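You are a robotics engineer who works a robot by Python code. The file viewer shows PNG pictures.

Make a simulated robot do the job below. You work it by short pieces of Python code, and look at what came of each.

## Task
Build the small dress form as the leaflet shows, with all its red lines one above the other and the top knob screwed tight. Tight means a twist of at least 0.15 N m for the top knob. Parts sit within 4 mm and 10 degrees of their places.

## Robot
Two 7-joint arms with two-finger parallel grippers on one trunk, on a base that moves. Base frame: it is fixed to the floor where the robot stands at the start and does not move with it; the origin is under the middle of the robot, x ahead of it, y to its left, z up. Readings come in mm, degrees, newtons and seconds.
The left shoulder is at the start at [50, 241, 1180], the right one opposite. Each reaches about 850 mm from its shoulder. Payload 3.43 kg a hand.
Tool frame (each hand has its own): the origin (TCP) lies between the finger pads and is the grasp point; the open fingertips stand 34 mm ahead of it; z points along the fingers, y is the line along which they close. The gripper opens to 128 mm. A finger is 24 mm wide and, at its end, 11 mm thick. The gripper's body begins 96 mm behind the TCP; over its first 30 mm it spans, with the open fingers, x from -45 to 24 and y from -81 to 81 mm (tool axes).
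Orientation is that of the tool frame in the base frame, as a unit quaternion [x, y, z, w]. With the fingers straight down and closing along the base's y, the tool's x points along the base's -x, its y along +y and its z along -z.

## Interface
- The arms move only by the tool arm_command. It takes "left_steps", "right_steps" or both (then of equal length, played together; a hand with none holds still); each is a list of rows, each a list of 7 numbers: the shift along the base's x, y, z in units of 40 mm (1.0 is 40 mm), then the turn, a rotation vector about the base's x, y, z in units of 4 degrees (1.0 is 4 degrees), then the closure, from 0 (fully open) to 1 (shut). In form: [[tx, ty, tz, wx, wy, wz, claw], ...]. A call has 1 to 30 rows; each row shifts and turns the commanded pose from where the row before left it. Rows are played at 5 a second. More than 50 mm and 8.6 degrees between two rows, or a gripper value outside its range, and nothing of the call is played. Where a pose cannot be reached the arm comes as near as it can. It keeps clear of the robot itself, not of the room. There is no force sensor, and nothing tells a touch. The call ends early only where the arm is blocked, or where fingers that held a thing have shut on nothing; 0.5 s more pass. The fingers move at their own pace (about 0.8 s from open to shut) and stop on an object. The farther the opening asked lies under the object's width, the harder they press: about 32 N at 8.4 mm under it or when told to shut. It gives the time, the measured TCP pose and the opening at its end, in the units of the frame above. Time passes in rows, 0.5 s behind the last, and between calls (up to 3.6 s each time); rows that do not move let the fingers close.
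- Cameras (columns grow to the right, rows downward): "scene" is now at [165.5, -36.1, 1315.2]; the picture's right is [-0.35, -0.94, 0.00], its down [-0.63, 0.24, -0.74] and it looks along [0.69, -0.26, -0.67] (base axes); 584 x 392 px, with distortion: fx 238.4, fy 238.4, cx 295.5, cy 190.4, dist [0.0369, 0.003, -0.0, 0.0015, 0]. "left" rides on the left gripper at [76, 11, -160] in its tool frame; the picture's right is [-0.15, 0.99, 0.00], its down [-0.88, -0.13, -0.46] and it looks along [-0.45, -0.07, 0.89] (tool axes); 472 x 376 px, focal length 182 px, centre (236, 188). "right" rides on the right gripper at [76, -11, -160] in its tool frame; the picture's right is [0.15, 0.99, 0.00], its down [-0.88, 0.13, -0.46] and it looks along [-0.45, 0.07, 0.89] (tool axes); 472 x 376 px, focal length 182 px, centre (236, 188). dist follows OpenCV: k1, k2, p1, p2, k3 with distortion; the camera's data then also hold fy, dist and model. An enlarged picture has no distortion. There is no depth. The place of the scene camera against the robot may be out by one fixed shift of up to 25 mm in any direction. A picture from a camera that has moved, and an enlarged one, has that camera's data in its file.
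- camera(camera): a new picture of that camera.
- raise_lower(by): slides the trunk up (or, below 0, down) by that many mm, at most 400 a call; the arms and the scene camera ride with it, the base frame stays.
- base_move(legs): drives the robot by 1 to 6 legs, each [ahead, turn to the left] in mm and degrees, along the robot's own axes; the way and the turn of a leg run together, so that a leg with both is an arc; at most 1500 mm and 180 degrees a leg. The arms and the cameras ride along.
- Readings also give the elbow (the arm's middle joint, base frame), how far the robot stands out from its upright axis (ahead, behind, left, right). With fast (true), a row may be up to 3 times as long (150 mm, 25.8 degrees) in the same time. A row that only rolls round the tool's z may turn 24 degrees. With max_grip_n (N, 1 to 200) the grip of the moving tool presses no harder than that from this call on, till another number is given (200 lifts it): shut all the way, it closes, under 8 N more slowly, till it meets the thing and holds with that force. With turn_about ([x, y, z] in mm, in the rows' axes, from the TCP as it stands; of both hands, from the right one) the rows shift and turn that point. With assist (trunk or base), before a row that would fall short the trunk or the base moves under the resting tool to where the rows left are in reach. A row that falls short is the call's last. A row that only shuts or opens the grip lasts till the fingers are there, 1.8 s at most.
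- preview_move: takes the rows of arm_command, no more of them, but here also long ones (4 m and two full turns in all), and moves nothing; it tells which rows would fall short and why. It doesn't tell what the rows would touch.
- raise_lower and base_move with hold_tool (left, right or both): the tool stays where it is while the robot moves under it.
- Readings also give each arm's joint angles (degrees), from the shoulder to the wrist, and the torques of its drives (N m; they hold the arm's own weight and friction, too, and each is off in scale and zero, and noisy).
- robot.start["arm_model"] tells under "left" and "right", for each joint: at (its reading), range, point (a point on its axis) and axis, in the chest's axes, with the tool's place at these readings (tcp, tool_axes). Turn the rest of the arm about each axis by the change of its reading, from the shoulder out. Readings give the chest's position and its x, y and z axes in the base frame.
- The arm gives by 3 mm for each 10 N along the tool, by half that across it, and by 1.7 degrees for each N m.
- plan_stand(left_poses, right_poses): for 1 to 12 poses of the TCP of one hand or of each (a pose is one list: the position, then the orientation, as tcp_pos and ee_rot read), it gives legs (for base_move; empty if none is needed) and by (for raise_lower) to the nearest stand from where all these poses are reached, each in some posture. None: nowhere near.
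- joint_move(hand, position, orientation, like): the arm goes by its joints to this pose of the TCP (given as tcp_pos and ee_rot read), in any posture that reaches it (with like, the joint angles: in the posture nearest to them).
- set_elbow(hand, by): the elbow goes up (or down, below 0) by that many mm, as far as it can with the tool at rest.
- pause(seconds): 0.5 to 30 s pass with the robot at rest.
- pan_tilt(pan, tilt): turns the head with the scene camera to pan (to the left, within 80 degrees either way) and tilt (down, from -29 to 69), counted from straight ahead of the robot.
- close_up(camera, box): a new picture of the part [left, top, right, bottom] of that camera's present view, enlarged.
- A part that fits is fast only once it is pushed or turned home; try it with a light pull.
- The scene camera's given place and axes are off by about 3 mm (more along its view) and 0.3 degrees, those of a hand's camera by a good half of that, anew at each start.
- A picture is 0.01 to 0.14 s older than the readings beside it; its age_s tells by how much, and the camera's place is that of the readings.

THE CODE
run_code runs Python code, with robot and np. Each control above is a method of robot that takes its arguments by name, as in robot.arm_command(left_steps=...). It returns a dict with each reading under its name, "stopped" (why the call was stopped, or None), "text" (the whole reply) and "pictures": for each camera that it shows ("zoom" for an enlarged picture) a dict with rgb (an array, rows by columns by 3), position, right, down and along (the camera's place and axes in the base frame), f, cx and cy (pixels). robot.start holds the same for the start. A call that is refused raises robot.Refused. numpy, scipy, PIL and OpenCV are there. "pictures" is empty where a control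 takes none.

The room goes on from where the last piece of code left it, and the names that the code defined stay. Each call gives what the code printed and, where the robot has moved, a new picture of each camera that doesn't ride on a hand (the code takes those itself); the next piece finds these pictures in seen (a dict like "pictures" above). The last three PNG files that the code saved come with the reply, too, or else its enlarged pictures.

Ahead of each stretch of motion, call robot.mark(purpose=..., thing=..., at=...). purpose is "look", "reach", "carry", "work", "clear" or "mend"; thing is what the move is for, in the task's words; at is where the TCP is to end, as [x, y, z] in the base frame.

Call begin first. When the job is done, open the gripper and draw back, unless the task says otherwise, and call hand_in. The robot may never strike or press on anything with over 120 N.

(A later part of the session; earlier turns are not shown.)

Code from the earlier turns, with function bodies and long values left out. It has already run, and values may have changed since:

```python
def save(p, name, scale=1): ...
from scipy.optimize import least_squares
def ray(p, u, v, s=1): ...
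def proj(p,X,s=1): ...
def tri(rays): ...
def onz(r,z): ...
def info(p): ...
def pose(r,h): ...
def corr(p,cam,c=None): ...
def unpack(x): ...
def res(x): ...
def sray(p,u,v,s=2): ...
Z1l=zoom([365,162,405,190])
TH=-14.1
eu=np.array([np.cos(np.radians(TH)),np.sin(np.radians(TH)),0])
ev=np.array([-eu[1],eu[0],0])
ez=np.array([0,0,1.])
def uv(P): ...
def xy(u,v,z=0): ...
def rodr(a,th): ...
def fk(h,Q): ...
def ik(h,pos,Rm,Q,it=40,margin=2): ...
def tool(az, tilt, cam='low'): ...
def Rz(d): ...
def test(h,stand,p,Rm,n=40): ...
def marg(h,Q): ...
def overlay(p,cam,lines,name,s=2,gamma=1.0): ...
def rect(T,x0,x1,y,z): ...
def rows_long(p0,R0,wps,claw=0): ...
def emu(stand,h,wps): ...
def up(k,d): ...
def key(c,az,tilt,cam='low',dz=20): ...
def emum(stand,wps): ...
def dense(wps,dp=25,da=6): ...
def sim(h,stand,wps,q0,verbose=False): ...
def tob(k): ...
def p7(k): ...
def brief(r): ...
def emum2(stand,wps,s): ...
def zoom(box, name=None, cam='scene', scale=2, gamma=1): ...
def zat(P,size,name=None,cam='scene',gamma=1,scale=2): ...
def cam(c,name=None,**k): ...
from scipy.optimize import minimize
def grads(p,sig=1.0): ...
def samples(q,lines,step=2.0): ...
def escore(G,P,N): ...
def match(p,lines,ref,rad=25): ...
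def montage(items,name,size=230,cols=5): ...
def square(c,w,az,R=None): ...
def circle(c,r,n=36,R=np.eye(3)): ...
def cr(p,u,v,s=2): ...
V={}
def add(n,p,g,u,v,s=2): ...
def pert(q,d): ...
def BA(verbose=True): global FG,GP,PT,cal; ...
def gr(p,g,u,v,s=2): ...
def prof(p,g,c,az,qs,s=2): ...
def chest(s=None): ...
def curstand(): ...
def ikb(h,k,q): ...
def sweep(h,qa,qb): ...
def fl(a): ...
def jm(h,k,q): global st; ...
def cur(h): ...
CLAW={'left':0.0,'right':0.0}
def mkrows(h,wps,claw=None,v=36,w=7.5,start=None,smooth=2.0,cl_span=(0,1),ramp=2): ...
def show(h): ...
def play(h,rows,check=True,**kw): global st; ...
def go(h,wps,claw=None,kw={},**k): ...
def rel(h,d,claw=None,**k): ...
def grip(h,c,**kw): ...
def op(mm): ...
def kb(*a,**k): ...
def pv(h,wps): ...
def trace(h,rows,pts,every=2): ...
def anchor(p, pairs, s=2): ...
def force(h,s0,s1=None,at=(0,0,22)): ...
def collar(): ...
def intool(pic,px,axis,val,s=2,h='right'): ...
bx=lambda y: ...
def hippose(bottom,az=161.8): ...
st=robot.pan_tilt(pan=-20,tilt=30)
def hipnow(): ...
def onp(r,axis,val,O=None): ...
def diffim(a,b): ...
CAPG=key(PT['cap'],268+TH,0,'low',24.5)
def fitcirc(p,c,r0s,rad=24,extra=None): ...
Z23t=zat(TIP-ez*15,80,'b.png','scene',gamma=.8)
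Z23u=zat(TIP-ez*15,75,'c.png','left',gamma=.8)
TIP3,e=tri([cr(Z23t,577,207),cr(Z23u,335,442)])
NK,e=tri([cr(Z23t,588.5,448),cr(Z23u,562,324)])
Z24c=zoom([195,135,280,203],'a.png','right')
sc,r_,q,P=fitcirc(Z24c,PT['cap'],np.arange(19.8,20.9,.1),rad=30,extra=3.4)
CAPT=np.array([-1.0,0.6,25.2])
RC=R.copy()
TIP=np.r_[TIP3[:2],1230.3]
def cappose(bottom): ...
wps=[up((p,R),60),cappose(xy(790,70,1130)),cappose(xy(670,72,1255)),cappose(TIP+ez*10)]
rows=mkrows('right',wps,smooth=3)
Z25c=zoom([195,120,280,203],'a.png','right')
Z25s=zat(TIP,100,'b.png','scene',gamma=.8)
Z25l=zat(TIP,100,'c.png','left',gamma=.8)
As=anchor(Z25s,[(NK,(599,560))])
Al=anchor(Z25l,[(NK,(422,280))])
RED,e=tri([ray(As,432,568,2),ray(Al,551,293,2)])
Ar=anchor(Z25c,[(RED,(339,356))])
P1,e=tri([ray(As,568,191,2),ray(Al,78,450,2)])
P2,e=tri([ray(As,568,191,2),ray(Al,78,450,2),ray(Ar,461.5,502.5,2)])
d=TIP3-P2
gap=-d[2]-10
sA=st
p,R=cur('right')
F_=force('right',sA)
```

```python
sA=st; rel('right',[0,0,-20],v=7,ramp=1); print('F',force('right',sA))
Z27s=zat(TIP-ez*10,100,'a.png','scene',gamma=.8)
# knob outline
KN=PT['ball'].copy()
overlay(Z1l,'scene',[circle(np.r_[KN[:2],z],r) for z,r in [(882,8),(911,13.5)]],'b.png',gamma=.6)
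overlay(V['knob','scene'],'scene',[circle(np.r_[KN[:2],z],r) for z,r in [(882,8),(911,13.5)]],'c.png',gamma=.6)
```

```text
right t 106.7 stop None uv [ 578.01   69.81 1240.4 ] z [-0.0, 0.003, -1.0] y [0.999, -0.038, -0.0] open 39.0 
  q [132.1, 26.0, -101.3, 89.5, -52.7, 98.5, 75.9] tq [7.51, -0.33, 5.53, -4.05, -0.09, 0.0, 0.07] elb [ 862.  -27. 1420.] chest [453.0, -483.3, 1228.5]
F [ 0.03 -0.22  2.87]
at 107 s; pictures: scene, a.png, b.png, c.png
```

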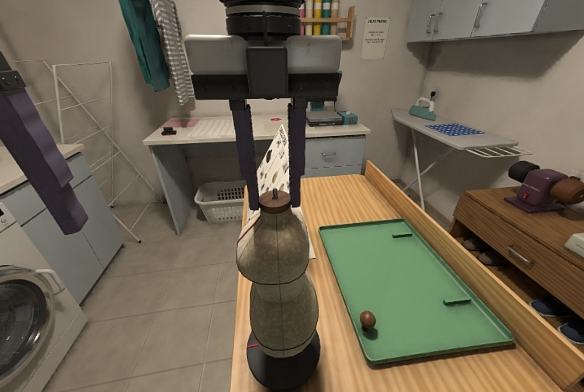

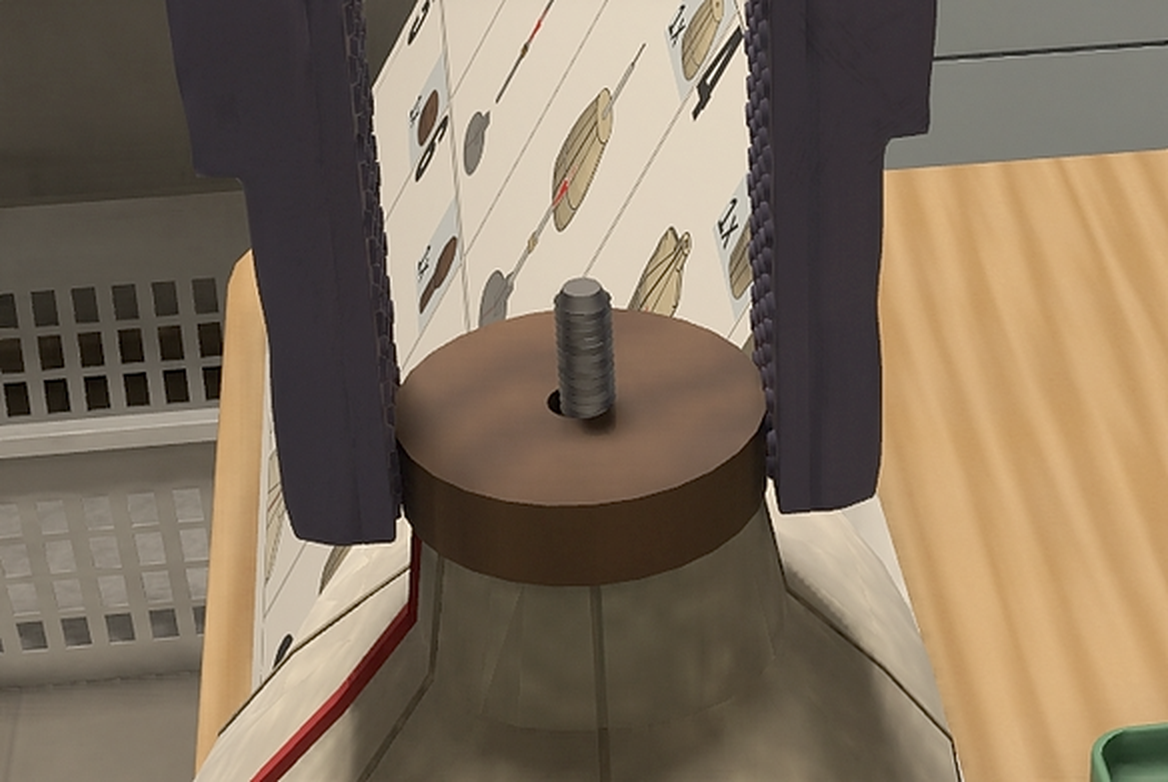

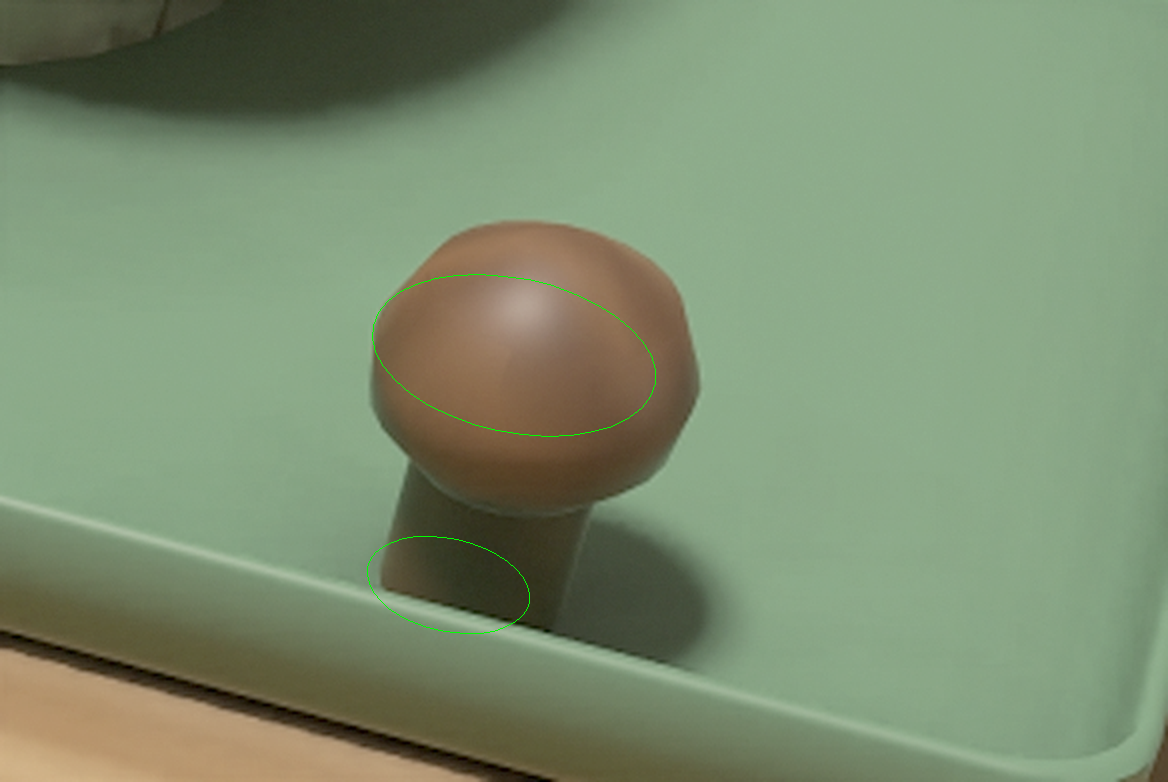

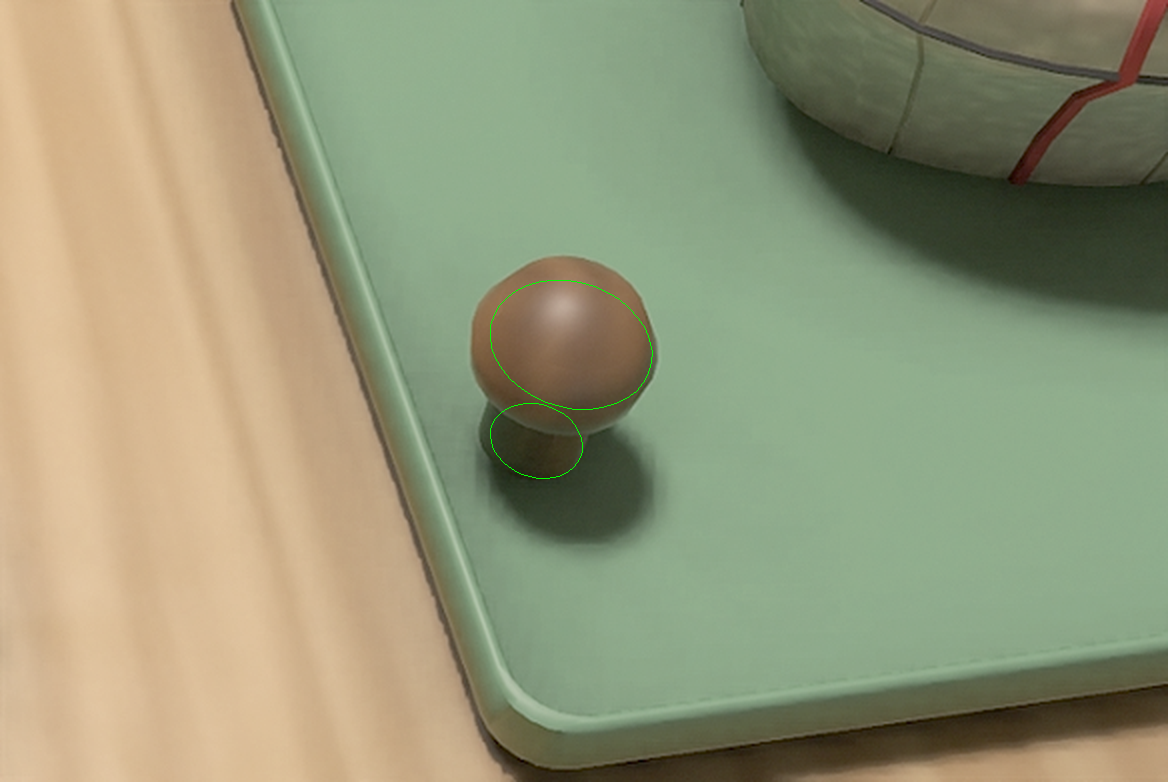

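```python
p,R=cur('right'); STUDK=p+R@CAPT+eu*0.5
robot.mark(purpose='clear',thing='neck cap',at=fl(p+ez*45))
grip('right',op(58))
KG=key(np.r_[KN[:2],911],315+TH,0,'low',24)
p,R=cur('right')
wps=[up((p,R),50),kb((700,75,1245),285,0,'low',34),up(KG,190),up(KG,45)]
rows=mkrows('right',wps,smooth=2); trace('right',rows,[[0,-42,34],[24,-70,-103],[105,-30,-150]],2)
KT=key(TIP+ez*8,448+TH,0,'low',53)
print(pv('right',wps+[KG,up(KG,100),kb((740,75,1200),370,0,'low',53),KT]))
robot.mark(purpose='reach',thing='top knob',at=fl(KG[0]))
play('right',rows)
Z28k=zat(KN,100,'a.png','right'); Z28t=zat(TIP-ez*8,80,'b.png','scene',gamma=.8); Z28u=zat(TIP-ez*8,75,'c.png','left',gamma=.8)
```

```text
right t 107.3 stop None uv [ 579.12   68.65 1239.  ] z [0.001, 0.002, -1.0] y [0.999, -0.038, 0.001] open 57.8 
  q [132.1, 26.0, -101.3, 89.7, -52.8, 98.4, 76.0] tq [8.01, 0.46, 6.14, -4.61, -0.03, 0.06, 0.0] elb [ 862.  -27. 1420.] chest [453.1, -483.0, 1228.4]
0 [ 537.   70. 1216.] [ 510.   95. 1353.] [ 553.  174. 1401.]
2 [ 558.   69. 1251.] [ 529.   93. 1388.] [ 568.  174. 1435.]
4 [ 624.   66. 1248.] [ 592.   85. 1385.] [ 617.  171. 1432.]
6 [ 671.   60. 1213.] [ 636.   72. 1350.] [ 644.  162. 1397.]
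8 [ 696.   53. 1148.] [ 660.   57. 1285.] [ 648.  147. 1332.]
10 [ 718.   48. 1082.] [ 681.   46. 1219.] [ 654.  132. 1266.]
12 [ 720.   47. 1014.] [ 683.   45. 1151.] [ 654.  130. 1198.]
14 [720.  47. 957.] [ 683.   45. 1094.] [ 654.  130. 1141.]
15 [720.  47. 946.] [ 683.   45. 1083.] [ 654.  130. 1130.]
every row is in reach
right t 110.9 stop None uv [751.51  78.96 979.3 ] z [-0.001, -0.004, -1.0] y [0.707, 0.707, -0.003] open 57.8 
  q [106.8, 62.2, -112.6, 119.0, -86.7, 79.7, 21.2] tq [6.99, -0.97, 7.51, -0.05, -0.04, -0.03, -0.03] elb [1011.  -57. 1271.] chest [453.1, -483.1, 1228.4]
at 111 s; pictures: scene, a.png, b.png, c.png
```

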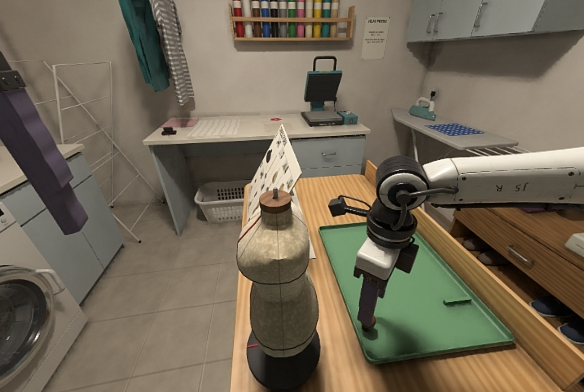

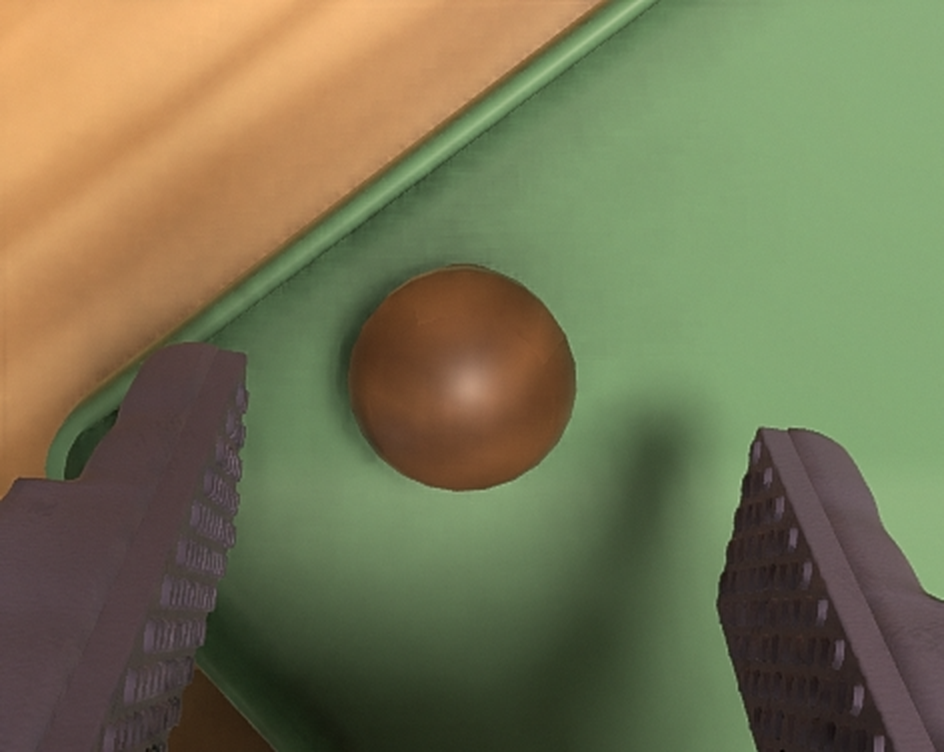

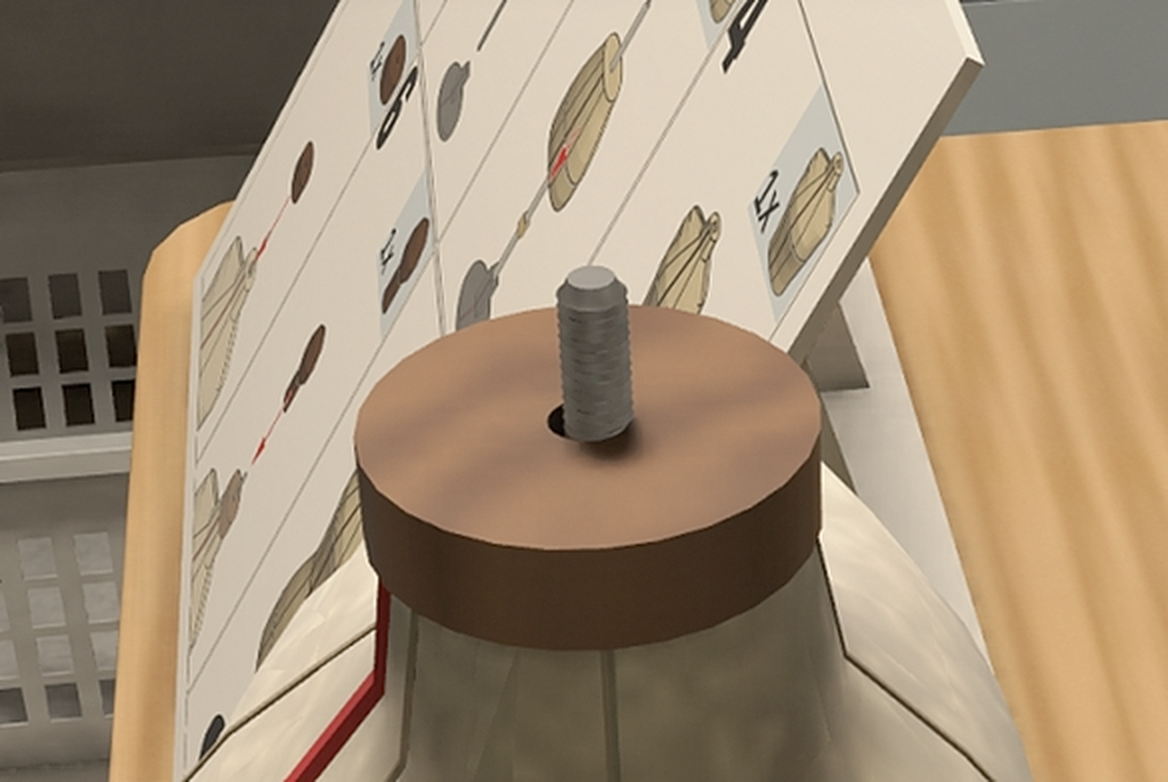

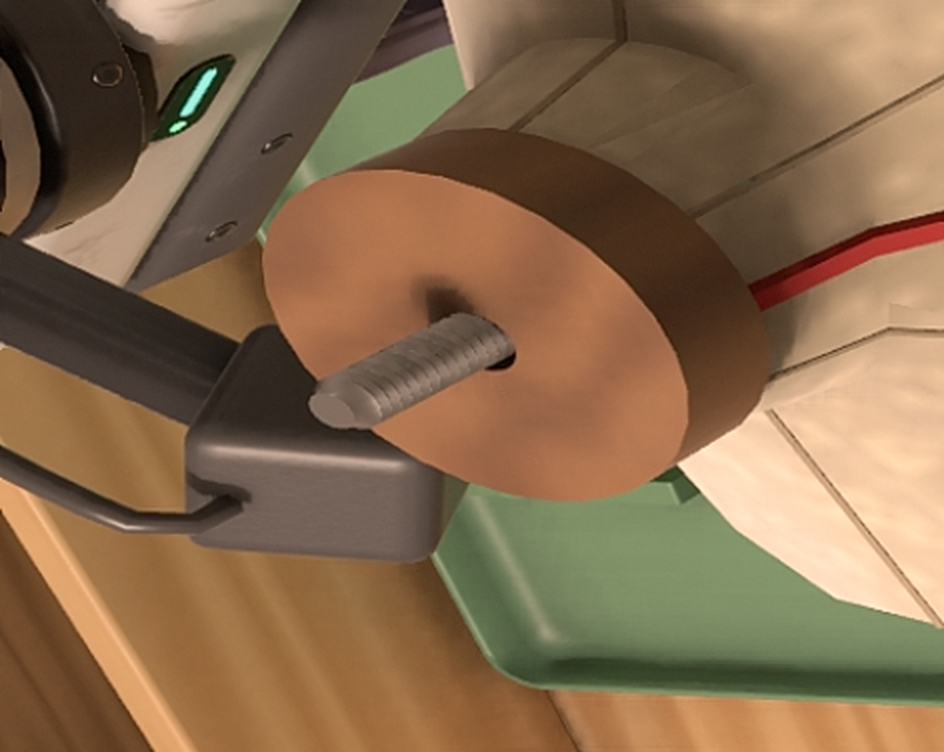

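```python
TIP4,e=tri([cr(Z28t,592,277),cr(Z28u,332,410)]); print('tip',uv(TIP4),e)
B=onz(cr(Z28k,463,379),910.3); print(uv(B),uv(KN))
go('right',[(np.r_[B[:2],935]-KG[1][:,1]*0.7,KG[1])],v=16)
Z29k=zoom([195,135,280,203],'a.png','right')
def ballfit(pic,c,rs,rad=30):
    q=corr(pic,pic['cam']); d=c-q['position']; d/=np.linalg.norm(d); a=np.cross(d,[1,0,0.]); a/=np.linalg.norm(a); Rm=np.stack([a,np.cross(d,a),d],1); best=None
    for r in rs:
        L=[circle(c,r,36,Rm)]; qq,P=match(pic,L,c,rad=rad); P0,N=samples(q,L); sc=escore(grads(pic),P,N)
        if best is None or sc>best[0]: best=(sc,r,qq,P)
    return best
p,R=cur('right'); sc,r_,q,P=ballfit(Z29k,p+R[:,2]*24.5,[14.8,15.1,15.4,15.7]); print(r_,q*2,intool(Z29k,q,2,p[2]-910.3,1))
```

```text
tip [ 578.69   69.55 1231.03] [1.87, 1.87]
[749.25  75.78 910.3 ] [749.71  77.06 910.36]
right t 112.3 stop None uv [747.44  74.64 936.7 ] z [0.001, 0.004, -1.0] y [0.706, 0.709, 0.003] open 57.8 
  q [102.9, 60.4, -116.7, 119.1, -92.2, 73.5, 23.8] tq [6.86, -1.09, 7.05, 0.48, -0.04, 0.02, 0.06] elb [1007.  -46. 1258.] chest [452.5, -482.8, 1230.0]
15.1 [483.18 439.29] [ 0.53  2.43 26.4 ]
at 112 s; pictures: scene, a.png
```

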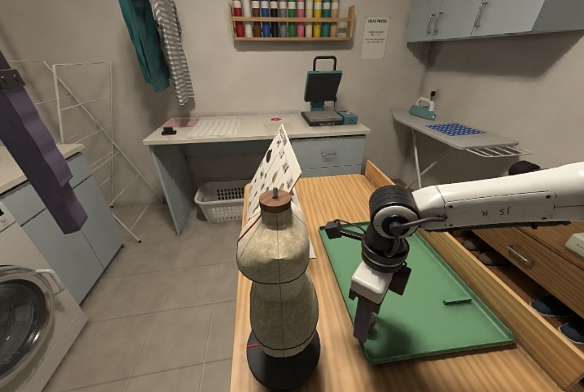

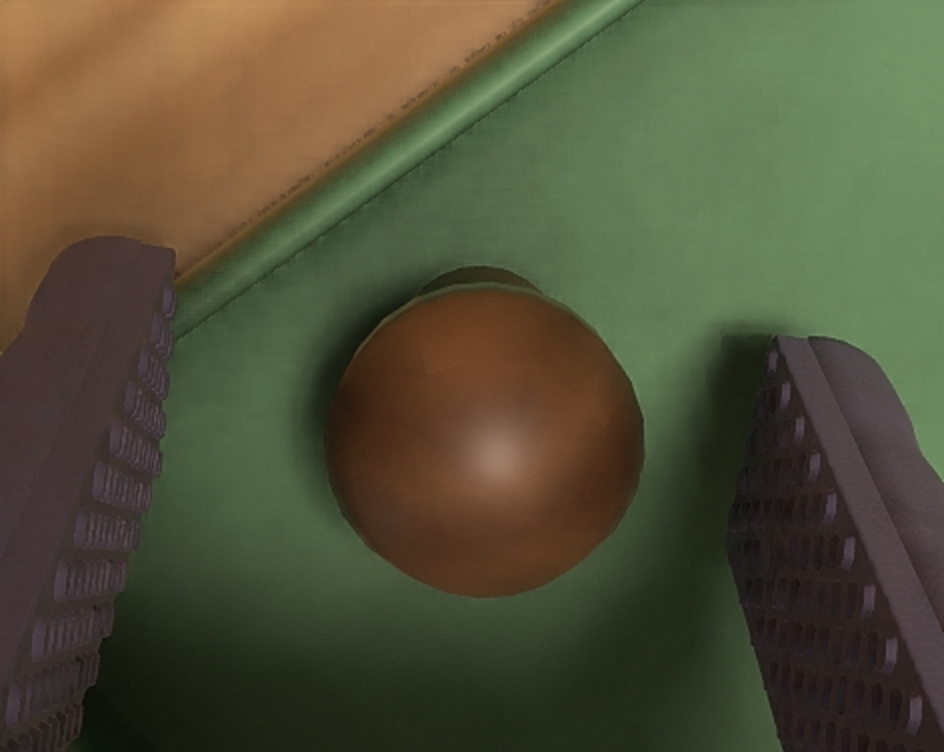

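```python
p,R=cur('right'); d=R@np.array([0.5,1.4,2.0])
play('right',[fl(d/40)+[0,0,0,op(42)],[0,0,0,0,0,0,1.0]],check=False,max_grip_n=20)
Z30k=zoom([195,135,280,203],'a.png','right',scale=1)
p,R=cur('right'); sc,r_,q,P=ballfit(Z30k,p+R[:,2]*24.5,[15.1]); KB=intool(Z30k,q,2,p[2]-910.3,1); print(q*2,KB)
assert 26<st['right_opening']<33
KBOT=np.array([KB[0],0,p[2]-882.3]); Rk=Rz(133)@R
STUDK=np.r_[(TIP4[:2]+STUDK[:2])/2,1229.0]
KT=(STUDK+ez*7-Rk@KBOT,Rk)
robot.mark(purpose='carry',thing='top knob',at=fl(KT[0]-ez*10))
wps=[up((p,R),70),(xy(765,78,1170),Rz(35)@R),(xy(715,75,1305),Rz(85)@R),KT]
rows=mkrows('right',wps,smooth=3); trace('right',rows,[KBOT,[105,-11,-150]],2)
```

```text
right t 113.9 stop None uv [746.61  75.46 934.2 ] z [0.003, 0.003, -1.0] y [0.706, 0.709, 0.004] open 29.5 
  q [102.6, 60.3, -116.7, 118.8, -92.3, 73.3, 23.7] tq [7.05, -1.03, 7.05, 0.28, -0.01, 0.05, 0.01] elb [1005.  -47. 1255.] chest [452.5, -482.8, 1230.0]
[456.82 454.05] [-1.34 -0.05 23.9 ]
0 [748.  75. 894.] [ 664.  141. 1096.]
2 [749.  75. 953.] [ 662.  137. 1155.]
4 [ 756.   76. 1023.] [ 658.  119. 1225.]
6 [ 762.   77. 1091.] [ 657.   94. 1293.]
8 [ 757.   78. 1143.] [ 650.   67. 1345.]
10 [ 742.   77. 1183.] [ 642.   39. 1385.]
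12 [ 727.   77. 1223.] [ 640.   14. 1425.]
14 [ 703.   75. 1248.] [ 635.   -7. 1450.]
16 [ 663.   74. 1247.] [ 618.  -23. 1448.]
18 [ 621.   71. 1241.] [ 602.  -34. 1443.]
20 [ 586.   70. 1237.] [ 590.  -37. 1439.]
21 [ 579.   69. 1236.] [ 587.  -37. 1438.]
at 114 s; pictures: scene, a.png
```

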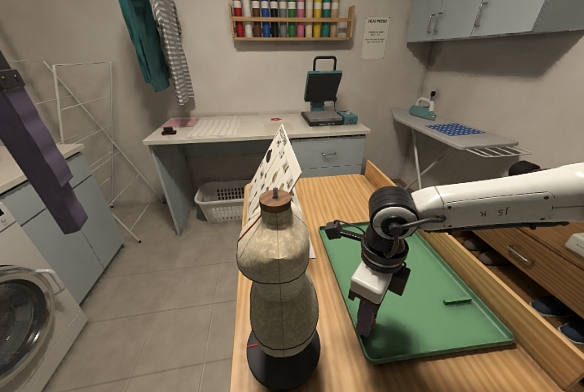

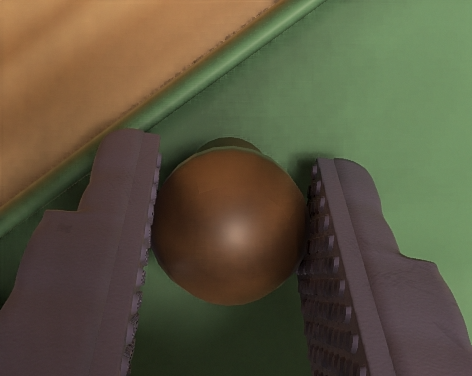

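```python
play('right',rows)
Z31k=zoom([195,135,280,203],'a.png','right'); Z31s=zat(TIP+ez*8,100,'b.png','scene',gamma=.7); Z31l=zat(TIP,100,'c.png','left',gamma=.7)
p,R=cur('right'); print(uv(p+R@KBOT-TIP4))
```

```text
right t 118.7 stop None uv [ 581.72   68.17 1286.9 ] z [0.002, -0.001, -1.0] y [-0.999, 0.038, -0.002] open 29.5 
  q [133.7, 23.7, -97.3, 81.7, -51.4, 105.8, -105.8] tq [7.94, 0.19, 6.16, -4.75, -0.04, -0.02, 0.07] elb [ 846.  -33. 1431.] chest [454.2, -483.1, 1229.3]
[ 3.16 -0.11  3.96]
at 119 s; pictures: scene, a.png, b.png, c.png
```

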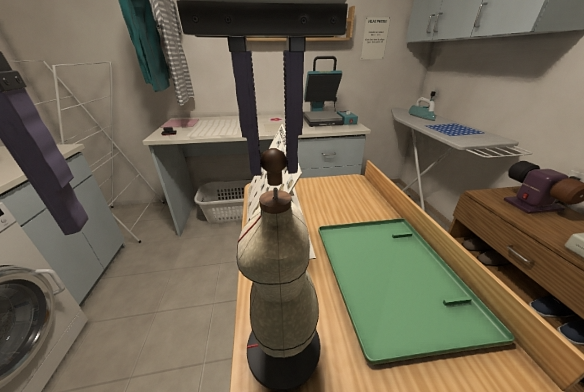

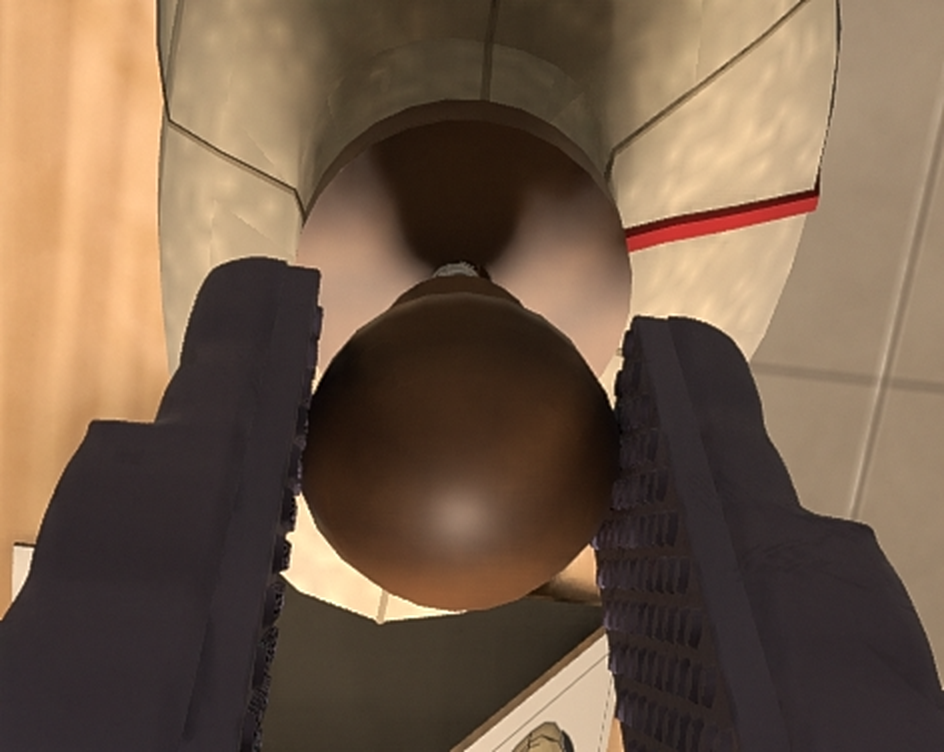

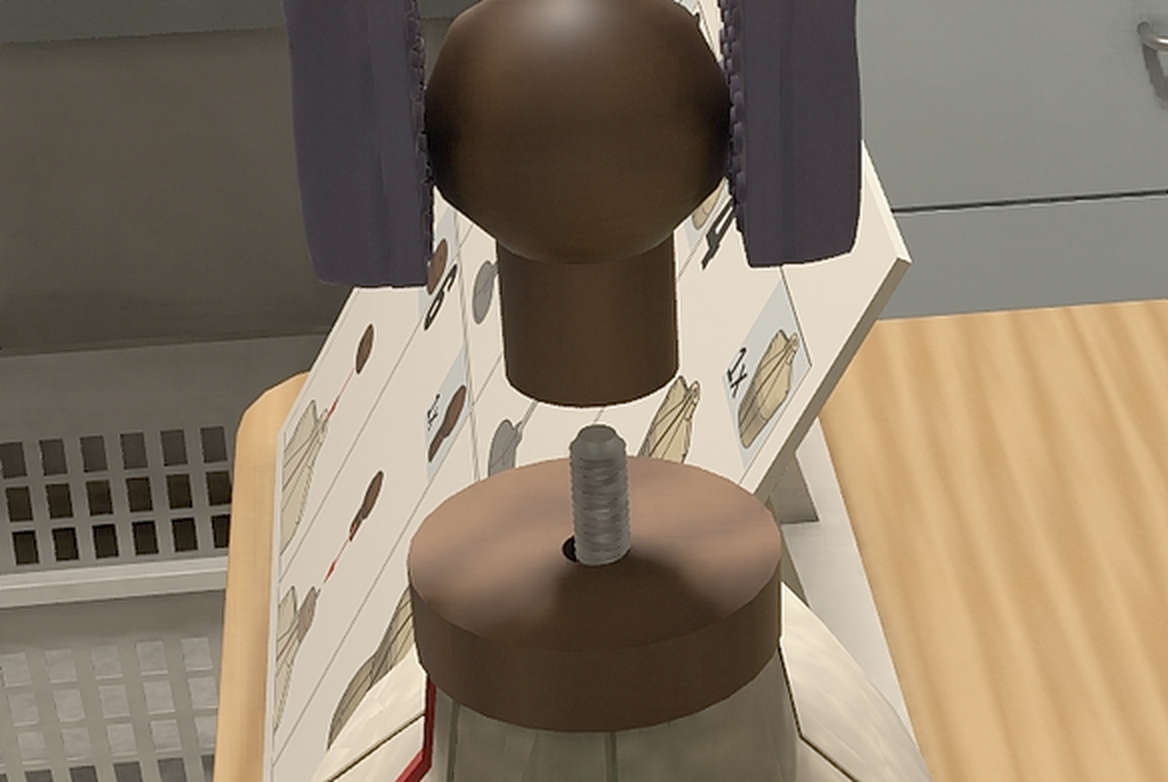

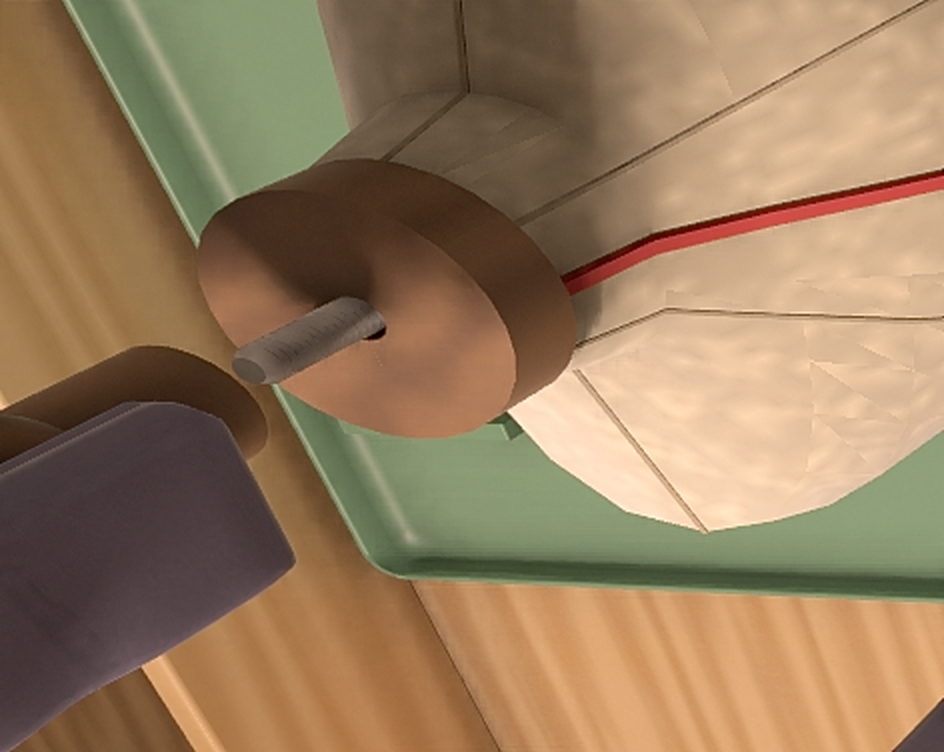

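```python
As=anchor(Z31s,[(TIP4,(597,433))]); Al=anchor(Z31l,[(TIP4,(249,369))])
Gs,Gl=grads(Z31s,1.0),grads(Z31l,1.0)
def arc(c,r,a0,a1,n=14): return [c+r*Rz(a+TH)[:,0] for a in np.linspace(a0,a1,n)]
def shank(c,r,view,half=(88,88),h=8):
    A_=arc(c,r,view-half[0],view+half[1]); L=[A_]
    if half[0]>80: L.append([A_[0],A_[0]+ez*h])
    if half[1]>80: L.append([A_[-1],A_[-1]+ez*h])
    return L
ps=[(507,372),(520,391),(555,404),(592,407),(630,403),(662,389),(679,365)]; pl_=[(150,346),(185,353),(220,369),(250,395),(265,420),(268,438)]
f=lambda x:[np.linalg.norm(onz(ray(A,*q,2),TIP4[2]+x[2])[:2]-TIP4[:2]-x[:2])-x[3] for A,Q in((As,ps),(Al,pl_)) for q in Q]
x=least_squares(f,[0,0,7,9]).x; print(uv(x[:3]),x[3])
def sc_(x): return -(escore(Gs,*samples(As,shank(TIP4+x[:3],x[3],270),1))+escore(Gl,*samples(Al,shank(TIP4+x[:3],x[3],208,(45,88)),1)))
x2=minimize(sc_,x,method='Nelder-Mead',options={'initial_simplex':x+np.r_[np.zeros((1,4)),np.eye(4)*.3]}).x; print(uv(x2[:3]),x2[3])
montage([(Z31s,samples(As,shank(TIP4+x2[:3],x2[3],270)+[circle(TIP4,2)])[0]),(Z31l,samples(Al,shank(TIP4+x2[:3],x2[3],208,(45,88))+[circle(TIP4,2)])[0])],'a.png',400,2)
```

```text
[0.14 0.81 7.55] 8.825844006438631
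[-0.12  0.44  7.77] 8.856579535497705
at 119 s; pictures: a.png
```

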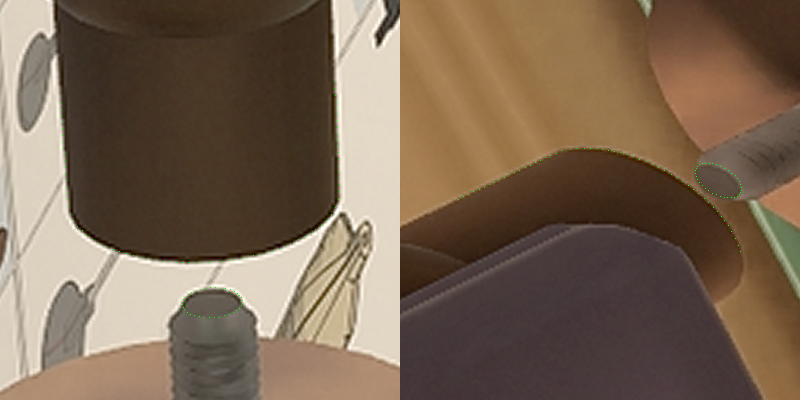

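```python
sA=st
CAPC=TIP4-ez*13.7-eu*0.6
def gapnow(name=None):
    pic=zat(TIP,100,name,'scene',gamma=.7,scale=1.5)
    q,P=match(pic,[arc(CAPC,20,185,355,24),arc(CAPC-ez*10,20,185,355,24)],CAPC,rad=36); A=anchor(pic,[(CAPC,q)],1); G=grads(pic,1.0)
    best=max((escore(G,*samples(A,[arc(CAPC+eu*du+ez*g,8.86,185,355)],1)),round(g,2),round(du,2)) for g in np.arange(-1,24,.15) for du in np.arange(-1.5,1.6,.3))
    return best[1:], onp(cr(pic,*q,1),1,0,CAPC)
print(gapnow())
rel('right',-ev*0.5-ez*9.5,v=4,ramp=1); F_=force('right',sA); print('F',F_,gapnow())
for i in range(5):
    if F_[2]>2.5: break
    play('right',[[0,0,-2.5/40,0,0,0,1.0]]); F_=force('right',sA); print('F',F_,gapnow())
gapnow('a.png'); Z32l=zat(TIP,100,'b.png','left',gamma=.7,scale=1.5); Z32k=zoom([195,135,280,203],'c.png','right',scale=1)
```

```text
((np.float64(21.35), np.float64(0.9)), array([0.26, 0.  , 2.56]))
right t 119.8 stop None uv [ 578.88   67.97 1277.  ] z [0.0, 0.0, -1.0] y [-0.999, 0.038, 0.0] open 29.5 
  q [132.9, 24.4, -97.4, 83.8, -51.8, 104.5, -104.8] tq [8.21, 0.49, 5.97, -4.34, -0.03, 0.04, 0.03] elb [ 850.  -31. 1425.] chest [454.3, -483.0, 1229.3]
F [-0.32  0.15  0.05] ((np.float64(10.7), np.float64(0.9)), array([0.02, 0.  , 2.37]))
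right t 120.4 stop None uv [ 578.4    67.85 1274.8 ] z [0.0, 0.0, -1.0] y [-0.999, 0.038, 0.0] open 29.5 
  q [132.8, 24.5, -97.5, 84.1, -51.9, 104.3, -104.7] tq [7.86, 0.43, 6.03, -4.64, 0.0, 0.01, 0.03] elb [ 850.  -31. 1425.] chest [454.3, -483.0, 1229.3]
F [-0.14  0.15  0.25] ((np.float64(9.05), np.float64(0.6)), array([0.02, 0.  , 2.36]))
right t 121.0 stop None uv [ 579.29   68.8  1274.3 ] z [0.0, 0.0, -1.0] y [-0.999, 0.038, 0.0] open 29.5 
  q [132.6, 24.7, -97.5, 84.5, -52.1, 104.0, -104.5] tq [8.03, 0.34, 5.81, -4.48, -0.01, 0.06, 0.02] elb [ 851.  -32. 1423.] chest [454.3, -483.0, 1229.3]
F [-0.35  0.19  0.42] ((np.float64(6.35), np.float64(0.6)), array([0.03, 0.  , 2.39]))
right t 121.6 stop None uv [ 580.14   68.7  1271.7 ] z [0.0, 0.0, -1.0] y [-0.999, 0.038, 0.0] open 29.5 
  q [132.3, 24.9, -97.6, 85.0, -52.3, 103.6, -104.3] tq [8.35, 0.06, 6.36, -5.26, 0.05, 0.17, -0.05] elb [ 853.  -31. 1424.] chest [454.3, -482.9, 1229.3]
F [-0.53  0.48 -1.34] ((np.float64(3.35), np.float64(0.9)), array([-0.26,  0.  ,  2.27]))
right t 122.0 stop None uv [ 580.19   68.51 1271.7 ] z [0.0, 0.0, -1.0] y [-0.999, 0.038, 0.0] open 29.5 
  q [132.3, 25.0, -97.6, 85.1, -52.3, 103.6, -104.3] tq [7.3, 0.62, 5.85, -3.66, -0.1, 0.0, 0.05] elb [ 850.  -32. 1421.] chest [454.2, -483.1, 1229.4]
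F [-0.25 -0.05  2.05] ((np.float64(3.35), np.float64(0.9)), array([-0.08,  0.  ,  2.15]))
right t 122.4 stop None uv [ 580.26   68.63 1271.7 ] z [0.0, 0.0, -1.0] y [-0.999, 0.038, 0.0] open 29.5 
  q [132.2, 25.0, -97.5, 85.1, -52.4, 103.5, -104.4] tq [5.66, -0.12, 4.06, -2.39, -0.14, -0.06, 0.02] elb [ 850.  -32. 1421.] chest [454.1, -483.6, 1229.5]
F [-0.1  -0.21  7.97] ((np.float64(3.2), np.float64(0.9)), array([-0.08,  0.  ,  2.27]))
at 122 s; pictures: scene, a.png, b.png, c.png
```

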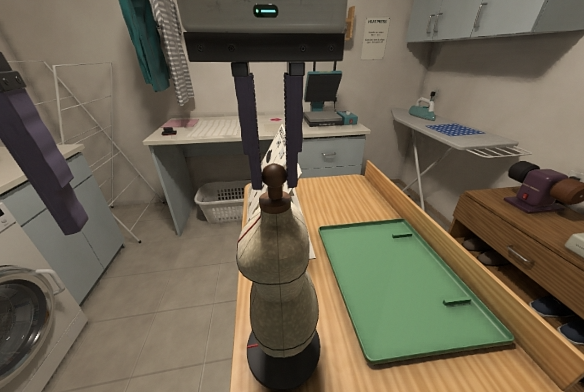

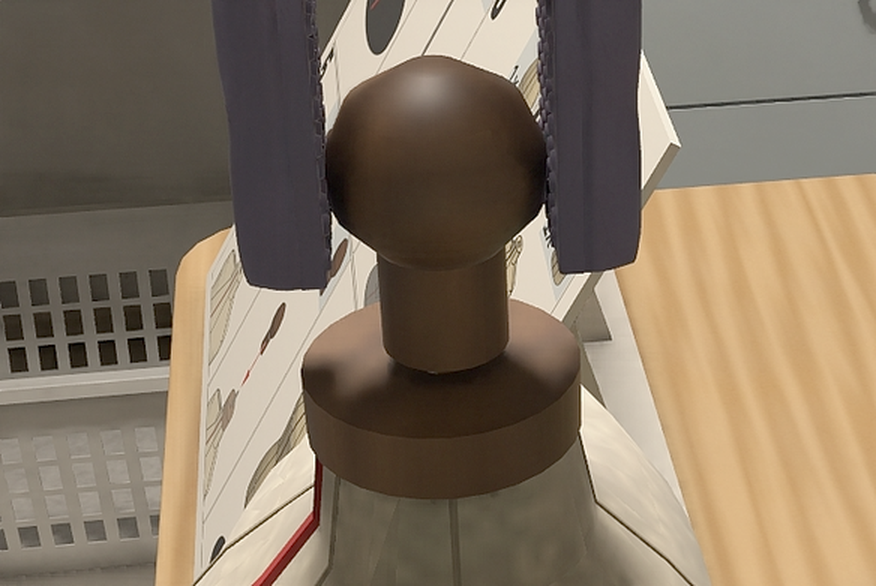

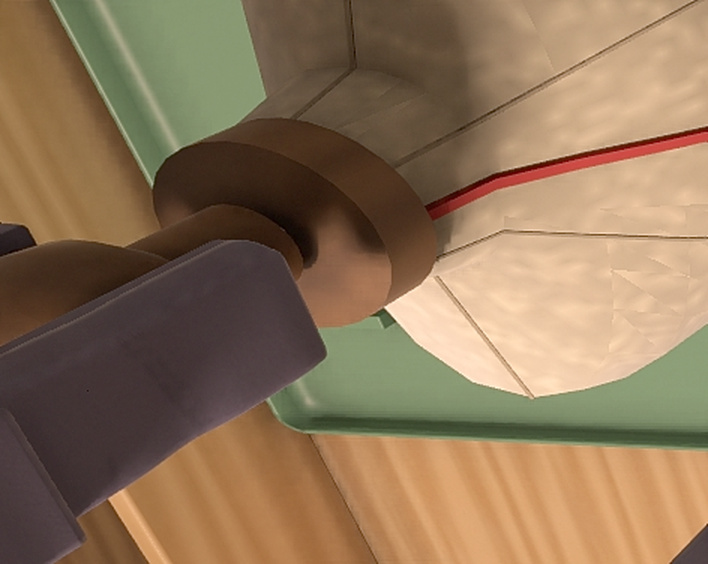

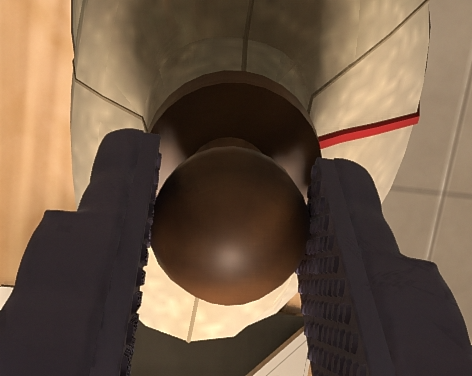

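```python
LG=key(np.r_[PT['sock'][:2],917],-18.2,70,'up',20)
LP=(LG[0]-LG[1][:,2]*65,LG[1])
wps=[kb((400,70,1060),-35,32,'up',20),LP]
rows=mkrows('left',wps,claw=op(62),smooth=4); trace('left',rows,[[0,-50,34],[0,50,34],[105,11,-150],[0,0,-236]],2)
print(pv('left',wps+[LG]))
print(sim('left',curstand(),[(uv(k[0]),Rz(-TH)@k[1]) for k in [cur('left')]+wps+[LG]],st['left_joint angles'],True))
```

```text
0 [ 374.   26. 1222.] [ 277.    3. 1221.] [ 336.  -86. 1408.] [ 322.   20. 1491.]
2 [ 390.   45. 1182.] [ 298.    6. 1177.] [ 356.  -52. 1376.] [ 318.   58. 1446.]
4 [ 408.   69. 1132.] [ 326.   11. 1127.] [ 375.  -10. 1336.] [ 309.   98. 1387.]
6 [ 425.   91. 1083.] [ 357.   18. 1079.] [ 387.   32. 1292.] [ 297.  130. 1323.]
8 [ 448.  106. 1039.] [ 394.   22. 1037.] [ 392.   62. 1248.] [ 283.  144. 1256.]
10 [ 477.  113. 1004.] [439.  21. 999.] [ 392.   74. 1203.] [ 273.  136. 1185.]
12 [507. 119. 970.] [484.  21. 966.] [ 392.   76. 1153.] [ 270.  118. 1108.]
14 [531. 123. 940.] [521.  23. 940.] [ 394.   74. 1106.] [ 277.   97. 1041.]
15 [536. 124. 934.] [528.  24. 934.] [ 395.   73. 1096.] [ 279.   92. 1027.]
every row is in reach
0 [ 122.   34.  -83.   91.  -61.  113. -115.] [ 114. -165. 1373.] [ 322.   12. 1500.]
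1 [101.  28. -98.  75. -48.  89. -90.] [ 131. -108. 1279.] [ 289.  148. 1277.]
2 [ 55.  32. -74.  80. -46.  58. -87.] [ 124. -160. 1079.] [ 279.   92. 1027.]
3 [ 53.  24. -75.  78. -51.  53. -85.] [ 159. -146. 1059.] [ 340.   88. 1004.]
[2, 4, 29, 47]
at 122 s; pictures: scene
```

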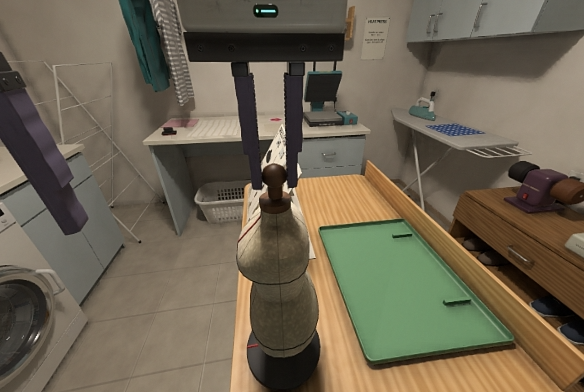

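```python
robot.mark(purpose='reach',thing='base of the dress form',at=fl(LG[0]))
play('left',rows)
L33=cam('left','a.png'); Z33=zat(PT['sock']-ez*12,110,'b.png','left',gamma=.55)
s_=square(PT['sock'],31.6,-18.2); q,P=match(Z33,[s_[0:4],[s_[1],s_[1]-ez*28.5,s_[2]-ez*28.5,s_[2]]],PT['sock'],rad=30); print(uv(onz(cr(Z33,*q,1),PT['sock'][2])-PT['sock'])); montage([(Z33,P)],'c.png',300,1)
print(force('right',sA))
```

```text
left t 126.1 stop None uv [500.41  76.62 945.3 ] z [0.937, -0.071, -0.343] y [-0.075, -0.997, 0.001] open 62.2 
  q [65.5, 32.3, -90.0, 79.2, -31.3, 53.0, -95.9] tq [12.62, -0.69, 5.44, 1.32, 0.84, 0.18, 0.05] elb [ 115. -142. 1116.] chest [454.1, -483.5, 1229.3]
[ 2.36 -2.42  0.  ]
[-0.25  0.38  7.6 ]
at 126 s; pictures: scene, a.png, b.png, c.png
```

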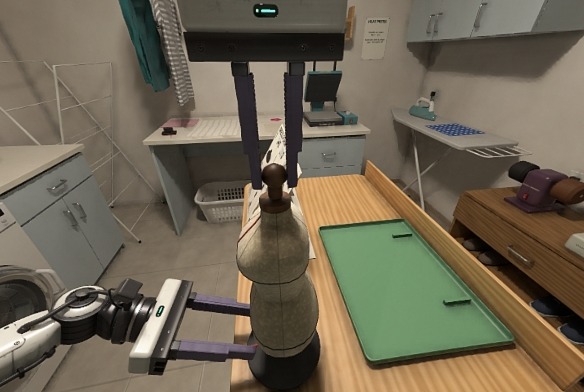

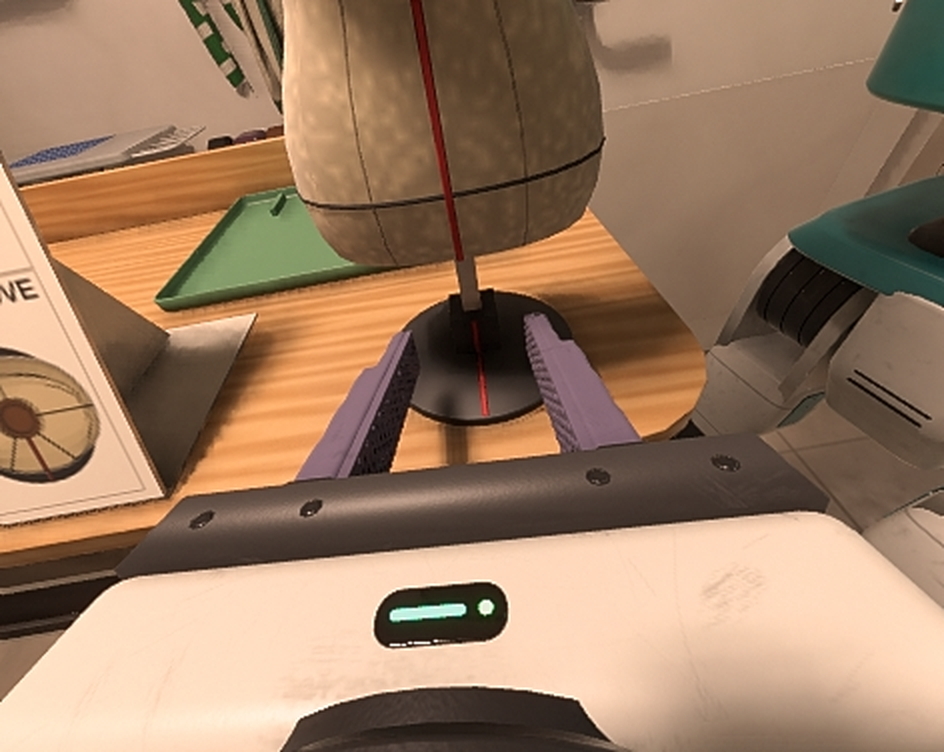

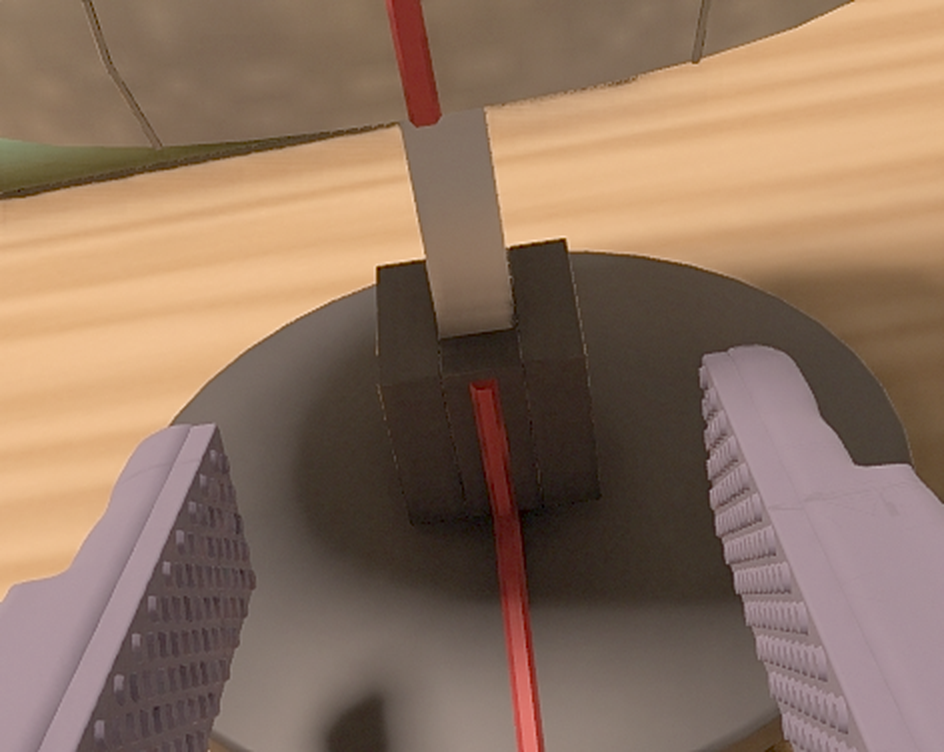

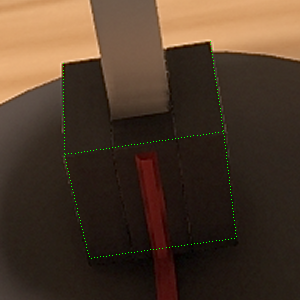

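```python
go('left',[(LG[0]-ev*1.8,LG[1])],v=18,claw=op(48),cl_span=(.5,1))
grip('left',1.0,max_grip_n=25)
print(force('right',sA),gapnow())
def roll(deg,dz=0,step=22):
    n=int(np.ceil(abs(deg)/step))+1; w=np.ones(n); w[0]=w[-1]=.5; w=w/w.sum()*deg; z=cur('right')[1][:,2]
    z=-ez if np.degrees(np.arccos(-z[2]))<0.6 else z
    return [[0,0,0]+fl(z*a/4)+[CLAW['right']] for a in w]
robot.mark(purpose='work',thing='top knob',at=fl(cur('right')[0]))
play('right',roll(163-st['right_joint angles'][6],step=20),max_grip_n=14)
print('F',force('right',sA),gapnow('a.png')); Z34k=zoom([195,135,280,203],'b.png','right',scale=1); cam('left','c.png',s=1);
```

```text
left t 127.7 stop None uv [561.39  69.87 924.4 ] z [0.939, -0.067, -0.338] y [-0.071, -0.997, 0.001] open 47.8 
  q [62.9, 25.1, -91.1, 78.4, -33.9, 46.1, -94.3] tq [12.73, -0.83, 5.12, 1.97, 0.8, 0.04, 0.09] elb [ 149. -124. 1096.] chest [454.1, -483.5, 1229.3]
left t 128.6 stop None uv [561.54  70.11 924.8 ] z [0.938, -0.065, -0.34] y [-0.07, -0.998, -0.001] open 31.9 
  q [63.0, 25.2, -91.1, 78.6, -34.0, 45.8, -94.2] tq [12.14, -0.4, 5.42, 2.95, 0.82, 0.35, 0.02] elb [ 146. -128. 1100.] chest [454.2, -483.4, 1229.3]
[-0.26  0.42  7.85] ((np.float64(3.2), np.float64(0.9)), array([-0.08,  0.  ,  2.49]))
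right t 132.0 stop None uv [ 579.68   68.89 1268.5 ] z [-0.002, -0.002, -1.0] y [0.017, -1.0, 0.002] open 29.7 
  q [151.1, 17.8, -126.2, 85.3, -33.1, 90.0, 148.0] tq [5.54, -0.2, 3.15, -4.96, 0.16, 0.17, 0.09] elb [ 832.  -94. 1488.] chest [454.3, -483.3, 1229.1]
F [-0.7   0.13  5.51] ((np.float64(2.75), np.float64(0.9)), array([-1.5 ,  0.  ,  1.32]))
at 132 s; pictures: scene, a.png, b.png, c.png
```

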